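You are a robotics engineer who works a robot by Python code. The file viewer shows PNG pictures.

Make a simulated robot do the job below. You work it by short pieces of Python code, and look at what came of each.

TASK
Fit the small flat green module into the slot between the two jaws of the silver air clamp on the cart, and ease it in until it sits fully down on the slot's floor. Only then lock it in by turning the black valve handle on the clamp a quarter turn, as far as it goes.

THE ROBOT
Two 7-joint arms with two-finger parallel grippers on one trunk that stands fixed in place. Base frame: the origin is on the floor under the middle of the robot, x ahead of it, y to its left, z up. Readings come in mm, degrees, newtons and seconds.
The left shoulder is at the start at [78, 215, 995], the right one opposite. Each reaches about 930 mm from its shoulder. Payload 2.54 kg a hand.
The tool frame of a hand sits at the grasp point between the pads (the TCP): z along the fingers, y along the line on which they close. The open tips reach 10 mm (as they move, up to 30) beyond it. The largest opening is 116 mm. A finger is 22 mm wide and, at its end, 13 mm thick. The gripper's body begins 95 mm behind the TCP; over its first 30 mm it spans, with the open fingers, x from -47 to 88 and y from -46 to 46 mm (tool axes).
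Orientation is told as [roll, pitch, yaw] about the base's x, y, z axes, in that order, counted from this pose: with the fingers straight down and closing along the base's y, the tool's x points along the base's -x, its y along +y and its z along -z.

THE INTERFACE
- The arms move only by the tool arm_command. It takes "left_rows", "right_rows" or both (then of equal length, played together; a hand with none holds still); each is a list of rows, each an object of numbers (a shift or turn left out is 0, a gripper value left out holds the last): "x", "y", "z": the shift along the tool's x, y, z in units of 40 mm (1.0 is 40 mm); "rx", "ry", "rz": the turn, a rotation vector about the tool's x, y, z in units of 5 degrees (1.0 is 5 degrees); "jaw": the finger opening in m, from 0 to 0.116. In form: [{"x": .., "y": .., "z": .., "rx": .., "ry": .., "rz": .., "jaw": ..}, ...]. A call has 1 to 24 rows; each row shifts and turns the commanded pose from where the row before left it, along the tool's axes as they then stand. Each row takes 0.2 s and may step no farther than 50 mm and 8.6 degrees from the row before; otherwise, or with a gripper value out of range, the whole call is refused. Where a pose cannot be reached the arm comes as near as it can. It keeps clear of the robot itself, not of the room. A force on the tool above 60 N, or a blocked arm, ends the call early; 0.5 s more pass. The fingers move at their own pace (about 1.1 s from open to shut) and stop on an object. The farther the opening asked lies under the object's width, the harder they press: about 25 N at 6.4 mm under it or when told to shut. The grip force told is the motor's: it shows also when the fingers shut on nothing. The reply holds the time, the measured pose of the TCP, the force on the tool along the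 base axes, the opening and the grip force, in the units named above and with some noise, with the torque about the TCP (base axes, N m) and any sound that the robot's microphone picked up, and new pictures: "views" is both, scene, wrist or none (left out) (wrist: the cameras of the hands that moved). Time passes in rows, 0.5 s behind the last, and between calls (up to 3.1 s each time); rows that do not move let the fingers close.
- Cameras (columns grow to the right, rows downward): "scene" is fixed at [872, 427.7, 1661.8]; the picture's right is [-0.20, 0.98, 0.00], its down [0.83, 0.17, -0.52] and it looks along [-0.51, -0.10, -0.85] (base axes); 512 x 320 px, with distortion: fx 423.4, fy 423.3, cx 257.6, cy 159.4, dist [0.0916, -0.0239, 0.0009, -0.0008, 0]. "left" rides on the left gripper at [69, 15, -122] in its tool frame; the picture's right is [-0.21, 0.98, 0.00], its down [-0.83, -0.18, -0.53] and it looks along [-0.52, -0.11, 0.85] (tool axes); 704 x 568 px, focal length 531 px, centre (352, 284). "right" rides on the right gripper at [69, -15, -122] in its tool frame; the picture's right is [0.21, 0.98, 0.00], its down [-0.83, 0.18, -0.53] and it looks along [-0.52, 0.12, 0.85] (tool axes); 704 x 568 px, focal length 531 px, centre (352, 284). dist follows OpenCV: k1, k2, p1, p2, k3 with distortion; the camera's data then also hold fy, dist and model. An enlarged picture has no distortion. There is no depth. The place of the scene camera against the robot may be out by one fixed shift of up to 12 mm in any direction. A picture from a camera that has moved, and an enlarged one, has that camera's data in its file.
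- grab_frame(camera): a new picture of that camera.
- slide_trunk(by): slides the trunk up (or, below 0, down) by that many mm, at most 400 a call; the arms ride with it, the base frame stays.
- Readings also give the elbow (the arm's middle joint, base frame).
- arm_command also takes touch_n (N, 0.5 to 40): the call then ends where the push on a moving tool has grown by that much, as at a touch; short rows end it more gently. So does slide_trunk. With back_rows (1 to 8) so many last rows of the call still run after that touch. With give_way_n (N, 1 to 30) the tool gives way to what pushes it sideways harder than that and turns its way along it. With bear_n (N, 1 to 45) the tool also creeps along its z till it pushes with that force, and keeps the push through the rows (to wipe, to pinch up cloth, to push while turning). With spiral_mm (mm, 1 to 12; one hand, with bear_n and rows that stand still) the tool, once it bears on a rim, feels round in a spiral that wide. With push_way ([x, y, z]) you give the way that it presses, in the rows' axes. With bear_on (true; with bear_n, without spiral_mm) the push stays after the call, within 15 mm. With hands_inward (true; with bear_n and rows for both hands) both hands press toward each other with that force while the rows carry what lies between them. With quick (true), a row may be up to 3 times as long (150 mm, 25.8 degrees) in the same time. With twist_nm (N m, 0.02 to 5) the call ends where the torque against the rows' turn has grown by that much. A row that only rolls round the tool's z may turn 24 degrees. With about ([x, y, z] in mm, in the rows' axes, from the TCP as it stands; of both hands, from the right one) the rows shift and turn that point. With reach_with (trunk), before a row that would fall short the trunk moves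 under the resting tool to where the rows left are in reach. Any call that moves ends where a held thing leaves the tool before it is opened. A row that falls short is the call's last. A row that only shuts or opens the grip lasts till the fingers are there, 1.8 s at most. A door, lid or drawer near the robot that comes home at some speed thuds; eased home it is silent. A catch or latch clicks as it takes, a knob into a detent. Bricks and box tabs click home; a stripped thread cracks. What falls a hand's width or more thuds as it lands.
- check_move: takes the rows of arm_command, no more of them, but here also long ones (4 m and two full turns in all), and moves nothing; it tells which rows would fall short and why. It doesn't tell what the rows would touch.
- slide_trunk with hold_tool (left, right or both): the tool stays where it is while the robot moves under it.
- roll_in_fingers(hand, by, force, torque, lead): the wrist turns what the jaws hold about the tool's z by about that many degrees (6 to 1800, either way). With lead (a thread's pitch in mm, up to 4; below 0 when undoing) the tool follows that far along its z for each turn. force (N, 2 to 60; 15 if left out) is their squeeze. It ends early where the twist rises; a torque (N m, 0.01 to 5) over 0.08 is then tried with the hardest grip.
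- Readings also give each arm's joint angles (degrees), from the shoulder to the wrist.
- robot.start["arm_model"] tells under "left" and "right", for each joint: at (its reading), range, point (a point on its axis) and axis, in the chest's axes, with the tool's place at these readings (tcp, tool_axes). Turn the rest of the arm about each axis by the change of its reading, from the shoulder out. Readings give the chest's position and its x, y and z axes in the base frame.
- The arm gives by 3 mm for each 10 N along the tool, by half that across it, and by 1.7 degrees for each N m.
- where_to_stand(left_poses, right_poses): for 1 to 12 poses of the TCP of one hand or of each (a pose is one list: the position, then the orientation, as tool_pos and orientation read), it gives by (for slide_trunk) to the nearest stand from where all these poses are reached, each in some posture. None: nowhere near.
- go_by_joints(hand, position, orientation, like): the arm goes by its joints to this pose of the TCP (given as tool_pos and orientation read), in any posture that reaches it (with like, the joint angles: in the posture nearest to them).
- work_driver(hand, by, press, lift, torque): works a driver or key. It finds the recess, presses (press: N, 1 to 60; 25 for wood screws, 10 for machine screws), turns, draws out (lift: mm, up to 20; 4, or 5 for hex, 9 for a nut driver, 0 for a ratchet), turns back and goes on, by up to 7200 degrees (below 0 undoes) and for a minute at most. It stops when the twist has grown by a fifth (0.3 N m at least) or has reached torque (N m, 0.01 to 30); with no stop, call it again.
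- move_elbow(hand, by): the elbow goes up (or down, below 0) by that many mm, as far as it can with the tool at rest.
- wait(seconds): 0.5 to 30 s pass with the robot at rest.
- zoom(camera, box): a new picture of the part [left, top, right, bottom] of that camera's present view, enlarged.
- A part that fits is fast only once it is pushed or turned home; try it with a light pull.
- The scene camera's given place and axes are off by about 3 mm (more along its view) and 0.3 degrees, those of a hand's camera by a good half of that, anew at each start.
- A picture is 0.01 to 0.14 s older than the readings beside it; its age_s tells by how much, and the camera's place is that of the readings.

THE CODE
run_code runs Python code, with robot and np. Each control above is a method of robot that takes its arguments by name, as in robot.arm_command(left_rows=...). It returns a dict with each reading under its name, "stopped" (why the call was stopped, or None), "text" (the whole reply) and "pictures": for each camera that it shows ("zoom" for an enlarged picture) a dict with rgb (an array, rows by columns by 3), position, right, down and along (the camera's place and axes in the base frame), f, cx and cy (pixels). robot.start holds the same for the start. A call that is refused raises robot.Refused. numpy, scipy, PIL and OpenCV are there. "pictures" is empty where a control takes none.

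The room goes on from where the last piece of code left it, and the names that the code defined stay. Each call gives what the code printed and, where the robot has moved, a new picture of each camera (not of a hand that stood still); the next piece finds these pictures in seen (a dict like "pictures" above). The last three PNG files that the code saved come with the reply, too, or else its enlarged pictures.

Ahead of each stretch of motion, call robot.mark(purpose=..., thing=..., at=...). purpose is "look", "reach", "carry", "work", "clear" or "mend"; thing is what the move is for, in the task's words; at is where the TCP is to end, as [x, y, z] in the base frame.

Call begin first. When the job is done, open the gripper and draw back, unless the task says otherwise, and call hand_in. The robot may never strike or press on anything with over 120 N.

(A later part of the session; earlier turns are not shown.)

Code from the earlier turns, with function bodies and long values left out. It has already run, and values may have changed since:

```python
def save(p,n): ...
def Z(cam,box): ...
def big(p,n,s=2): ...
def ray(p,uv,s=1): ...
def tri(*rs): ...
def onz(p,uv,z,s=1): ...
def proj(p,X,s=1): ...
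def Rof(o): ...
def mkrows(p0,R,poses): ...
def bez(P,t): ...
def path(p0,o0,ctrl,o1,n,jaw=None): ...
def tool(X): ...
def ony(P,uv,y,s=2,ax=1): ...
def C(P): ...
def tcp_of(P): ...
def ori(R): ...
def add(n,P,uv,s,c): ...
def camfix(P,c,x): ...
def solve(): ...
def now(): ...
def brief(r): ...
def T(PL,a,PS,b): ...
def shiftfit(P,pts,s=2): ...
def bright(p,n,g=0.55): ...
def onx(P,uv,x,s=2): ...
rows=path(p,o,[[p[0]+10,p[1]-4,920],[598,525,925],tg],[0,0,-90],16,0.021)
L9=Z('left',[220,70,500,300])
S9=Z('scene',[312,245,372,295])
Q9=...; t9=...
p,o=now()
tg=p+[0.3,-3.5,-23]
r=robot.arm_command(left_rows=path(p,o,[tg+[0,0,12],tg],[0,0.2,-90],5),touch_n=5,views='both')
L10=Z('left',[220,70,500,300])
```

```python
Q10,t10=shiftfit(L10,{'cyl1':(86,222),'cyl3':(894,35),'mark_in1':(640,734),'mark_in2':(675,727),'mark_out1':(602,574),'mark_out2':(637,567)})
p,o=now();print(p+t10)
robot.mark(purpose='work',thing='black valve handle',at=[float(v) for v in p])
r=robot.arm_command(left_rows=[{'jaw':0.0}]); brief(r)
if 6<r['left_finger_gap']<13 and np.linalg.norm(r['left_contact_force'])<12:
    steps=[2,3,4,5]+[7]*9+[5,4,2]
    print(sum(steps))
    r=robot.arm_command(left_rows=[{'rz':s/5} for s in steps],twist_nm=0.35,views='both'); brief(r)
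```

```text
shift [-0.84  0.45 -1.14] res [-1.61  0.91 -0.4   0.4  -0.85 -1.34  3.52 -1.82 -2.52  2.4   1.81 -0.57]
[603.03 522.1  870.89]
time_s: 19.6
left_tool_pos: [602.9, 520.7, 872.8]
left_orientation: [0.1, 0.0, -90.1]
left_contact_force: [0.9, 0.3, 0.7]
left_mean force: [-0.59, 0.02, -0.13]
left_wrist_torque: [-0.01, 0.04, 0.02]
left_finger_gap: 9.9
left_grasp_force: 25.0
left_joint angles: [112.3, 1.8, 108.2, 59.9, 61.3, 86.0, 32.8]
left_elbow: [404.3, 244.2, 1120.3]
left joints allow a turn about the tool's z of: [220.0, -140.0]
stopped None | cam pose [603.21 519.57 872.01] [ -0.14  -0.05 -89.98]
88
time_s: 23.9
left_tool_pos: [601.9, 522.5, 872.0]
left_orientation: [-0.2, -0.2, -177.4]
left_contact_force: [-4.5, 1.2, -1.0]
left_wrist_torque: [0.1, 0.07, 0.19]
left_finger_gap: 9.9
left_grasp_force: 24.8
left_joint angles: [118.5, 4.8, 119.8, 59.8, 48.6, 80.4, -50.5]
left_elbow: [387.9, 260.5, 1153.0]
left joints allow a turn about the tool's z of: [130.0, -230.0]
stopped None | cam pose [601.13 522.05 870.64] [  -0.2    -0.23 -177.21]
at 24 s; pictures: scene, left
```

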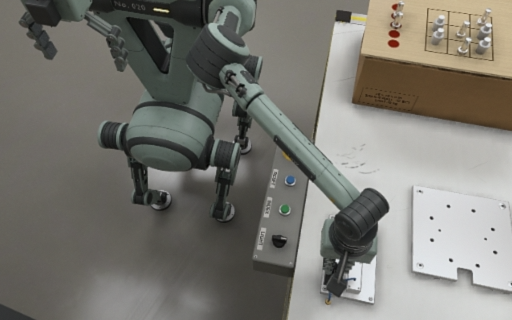

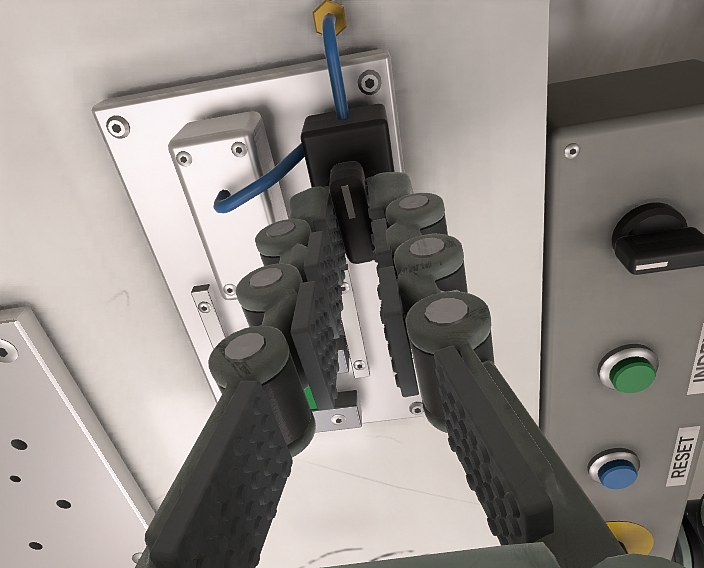

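```python
r=robot.arm_command(left_rows=[{'rz':0.2}]*8,twist_nm=0.2,views='both'); brief(r)
L11=Z('left',[220,70,500,300]); bright(L11,'a.png',.7)
```

```text
time_s: 25.1
left_tool_pos: [601.9, 522.6, 872.0]
left_orientation: [-0.2, -0.3, 179.6]
left_contact_force: [-0.6, 0.1, -0.1]
left_wrist_torque: [0.01, 0.06, 0.13]
left_finger_gap: 9.9
left_grasp_force: 24.8
left_joint angles: [118.7, 4.8, 120.1, 59.8, 48.2, 80.2, -53.2]
left_elbow: [385.4, 260.2, 1152.0]
left joints allow a turn about the tool's z of: [130.0, -230.0]
heard: click
stopped in row 5 (left hand): the torque grew by the amount asked; the commanded pose is now the measured one
stopped stopped in row 5 (left hand): the torque grew by the amount asked; the commanded pose is now the measured one | cam pose [601.74 522.46 870.88] [ -0.29  -0.33 179.82]
at 25 s; pictures: scene, a.png
```

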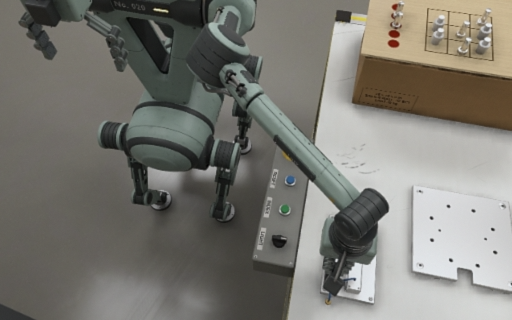

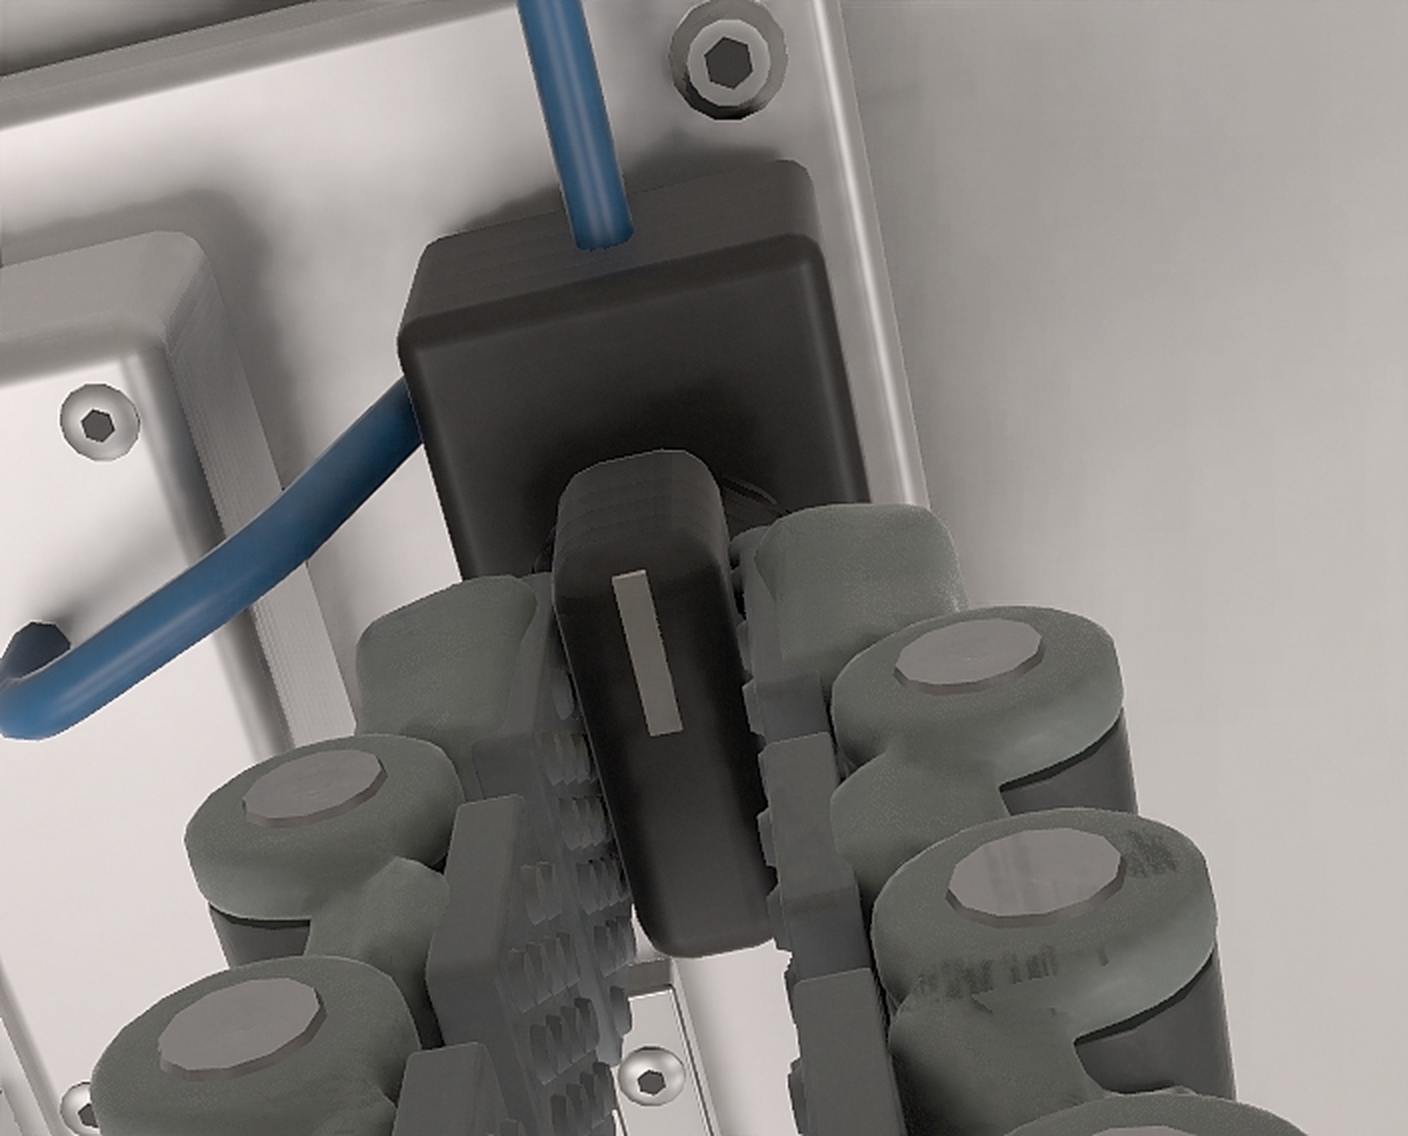

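```python
p,o=now();R=Rof(o)
tg=np.array([550,455,1000.])
robot.mark(purpose='clear',thing='black valve handle',at=list(map(float,tg)))
poses=[];n=11
for i in range(1,n+1):
    t=i/n;s=t*t*(3-2*t);q=bez([p,p+[0,0,45],p+[0,0,100],tg],s)
    poses.append((q,R,0.018 if q[2]<p[2]+40 else 0.07))
rows=[{'jaw':0.018},{}]+mkrows(p,R,poses)
print(robot.check_move(left_rows=rows)['text'])
r=robot.arm_command(left_rows=rows,views='both'); brief(r)
S12=Z('scene',[305,205,395,305]); S13=Z('scene',[325,205,390,255]); big(S12,'a.png');big(S13,'b.png')
```

```text
every row is in reach
time_s: 28.6
left_tool_pos: [550.1, 455.1, 1002.2]
left_orientation: [-0.2, -0.5, 179.8]
left_contact_force: [0.0, -0.1, -0.4]
left_wrist_torque: [-0.03, 0.02, 0.0]
left_finger_gap: 69.5
left_grasp_force: 0.0
left_joint angles: [133.1, -7.4, 115.8, 71.4, 43.5, 89.4, -54.0]
left_elbow: [341.3, 189.0, 1224.5]
left joints allow a turn about the tool's z of: [130.0, -240.0]
stopped None | cam pose [ 551.3   454.19 1002.81] [ -0.42  -0.48 179.87]
at 29 s; pictures: scene, left, a.png, b.png
```

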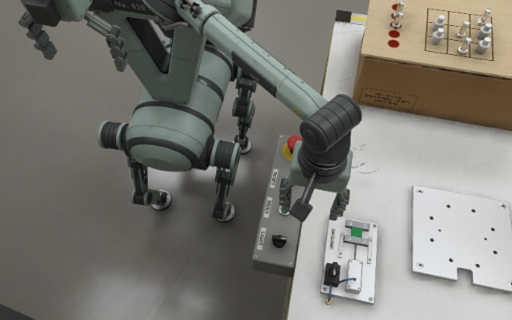

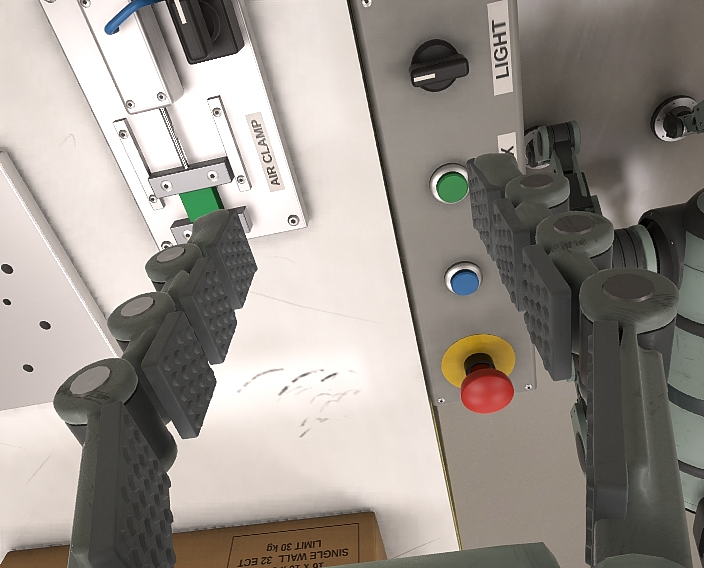

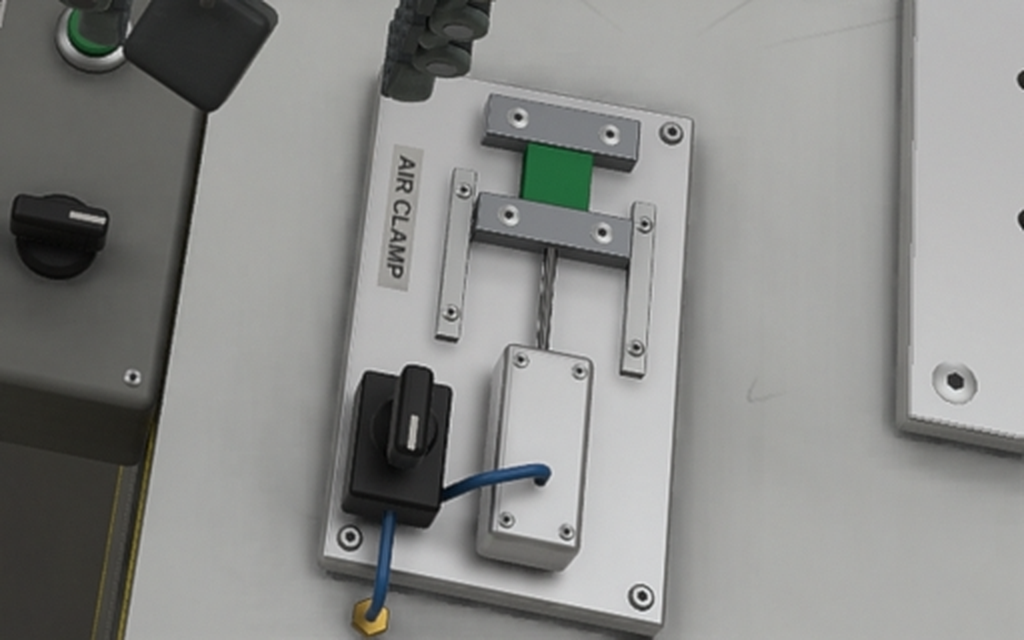

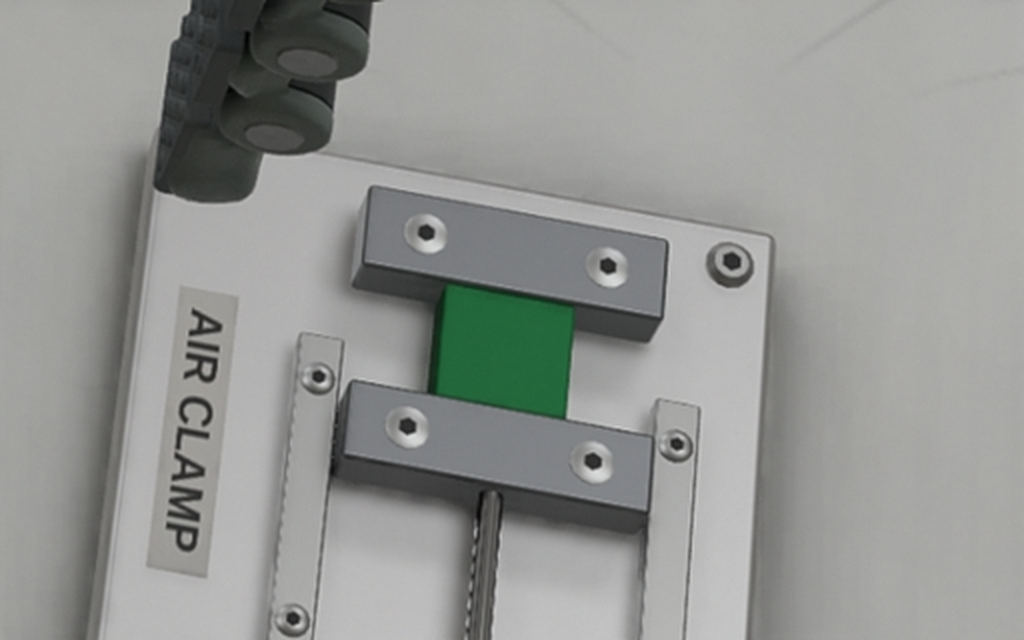

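Request:
hand_in()

```text
Handed in.
```

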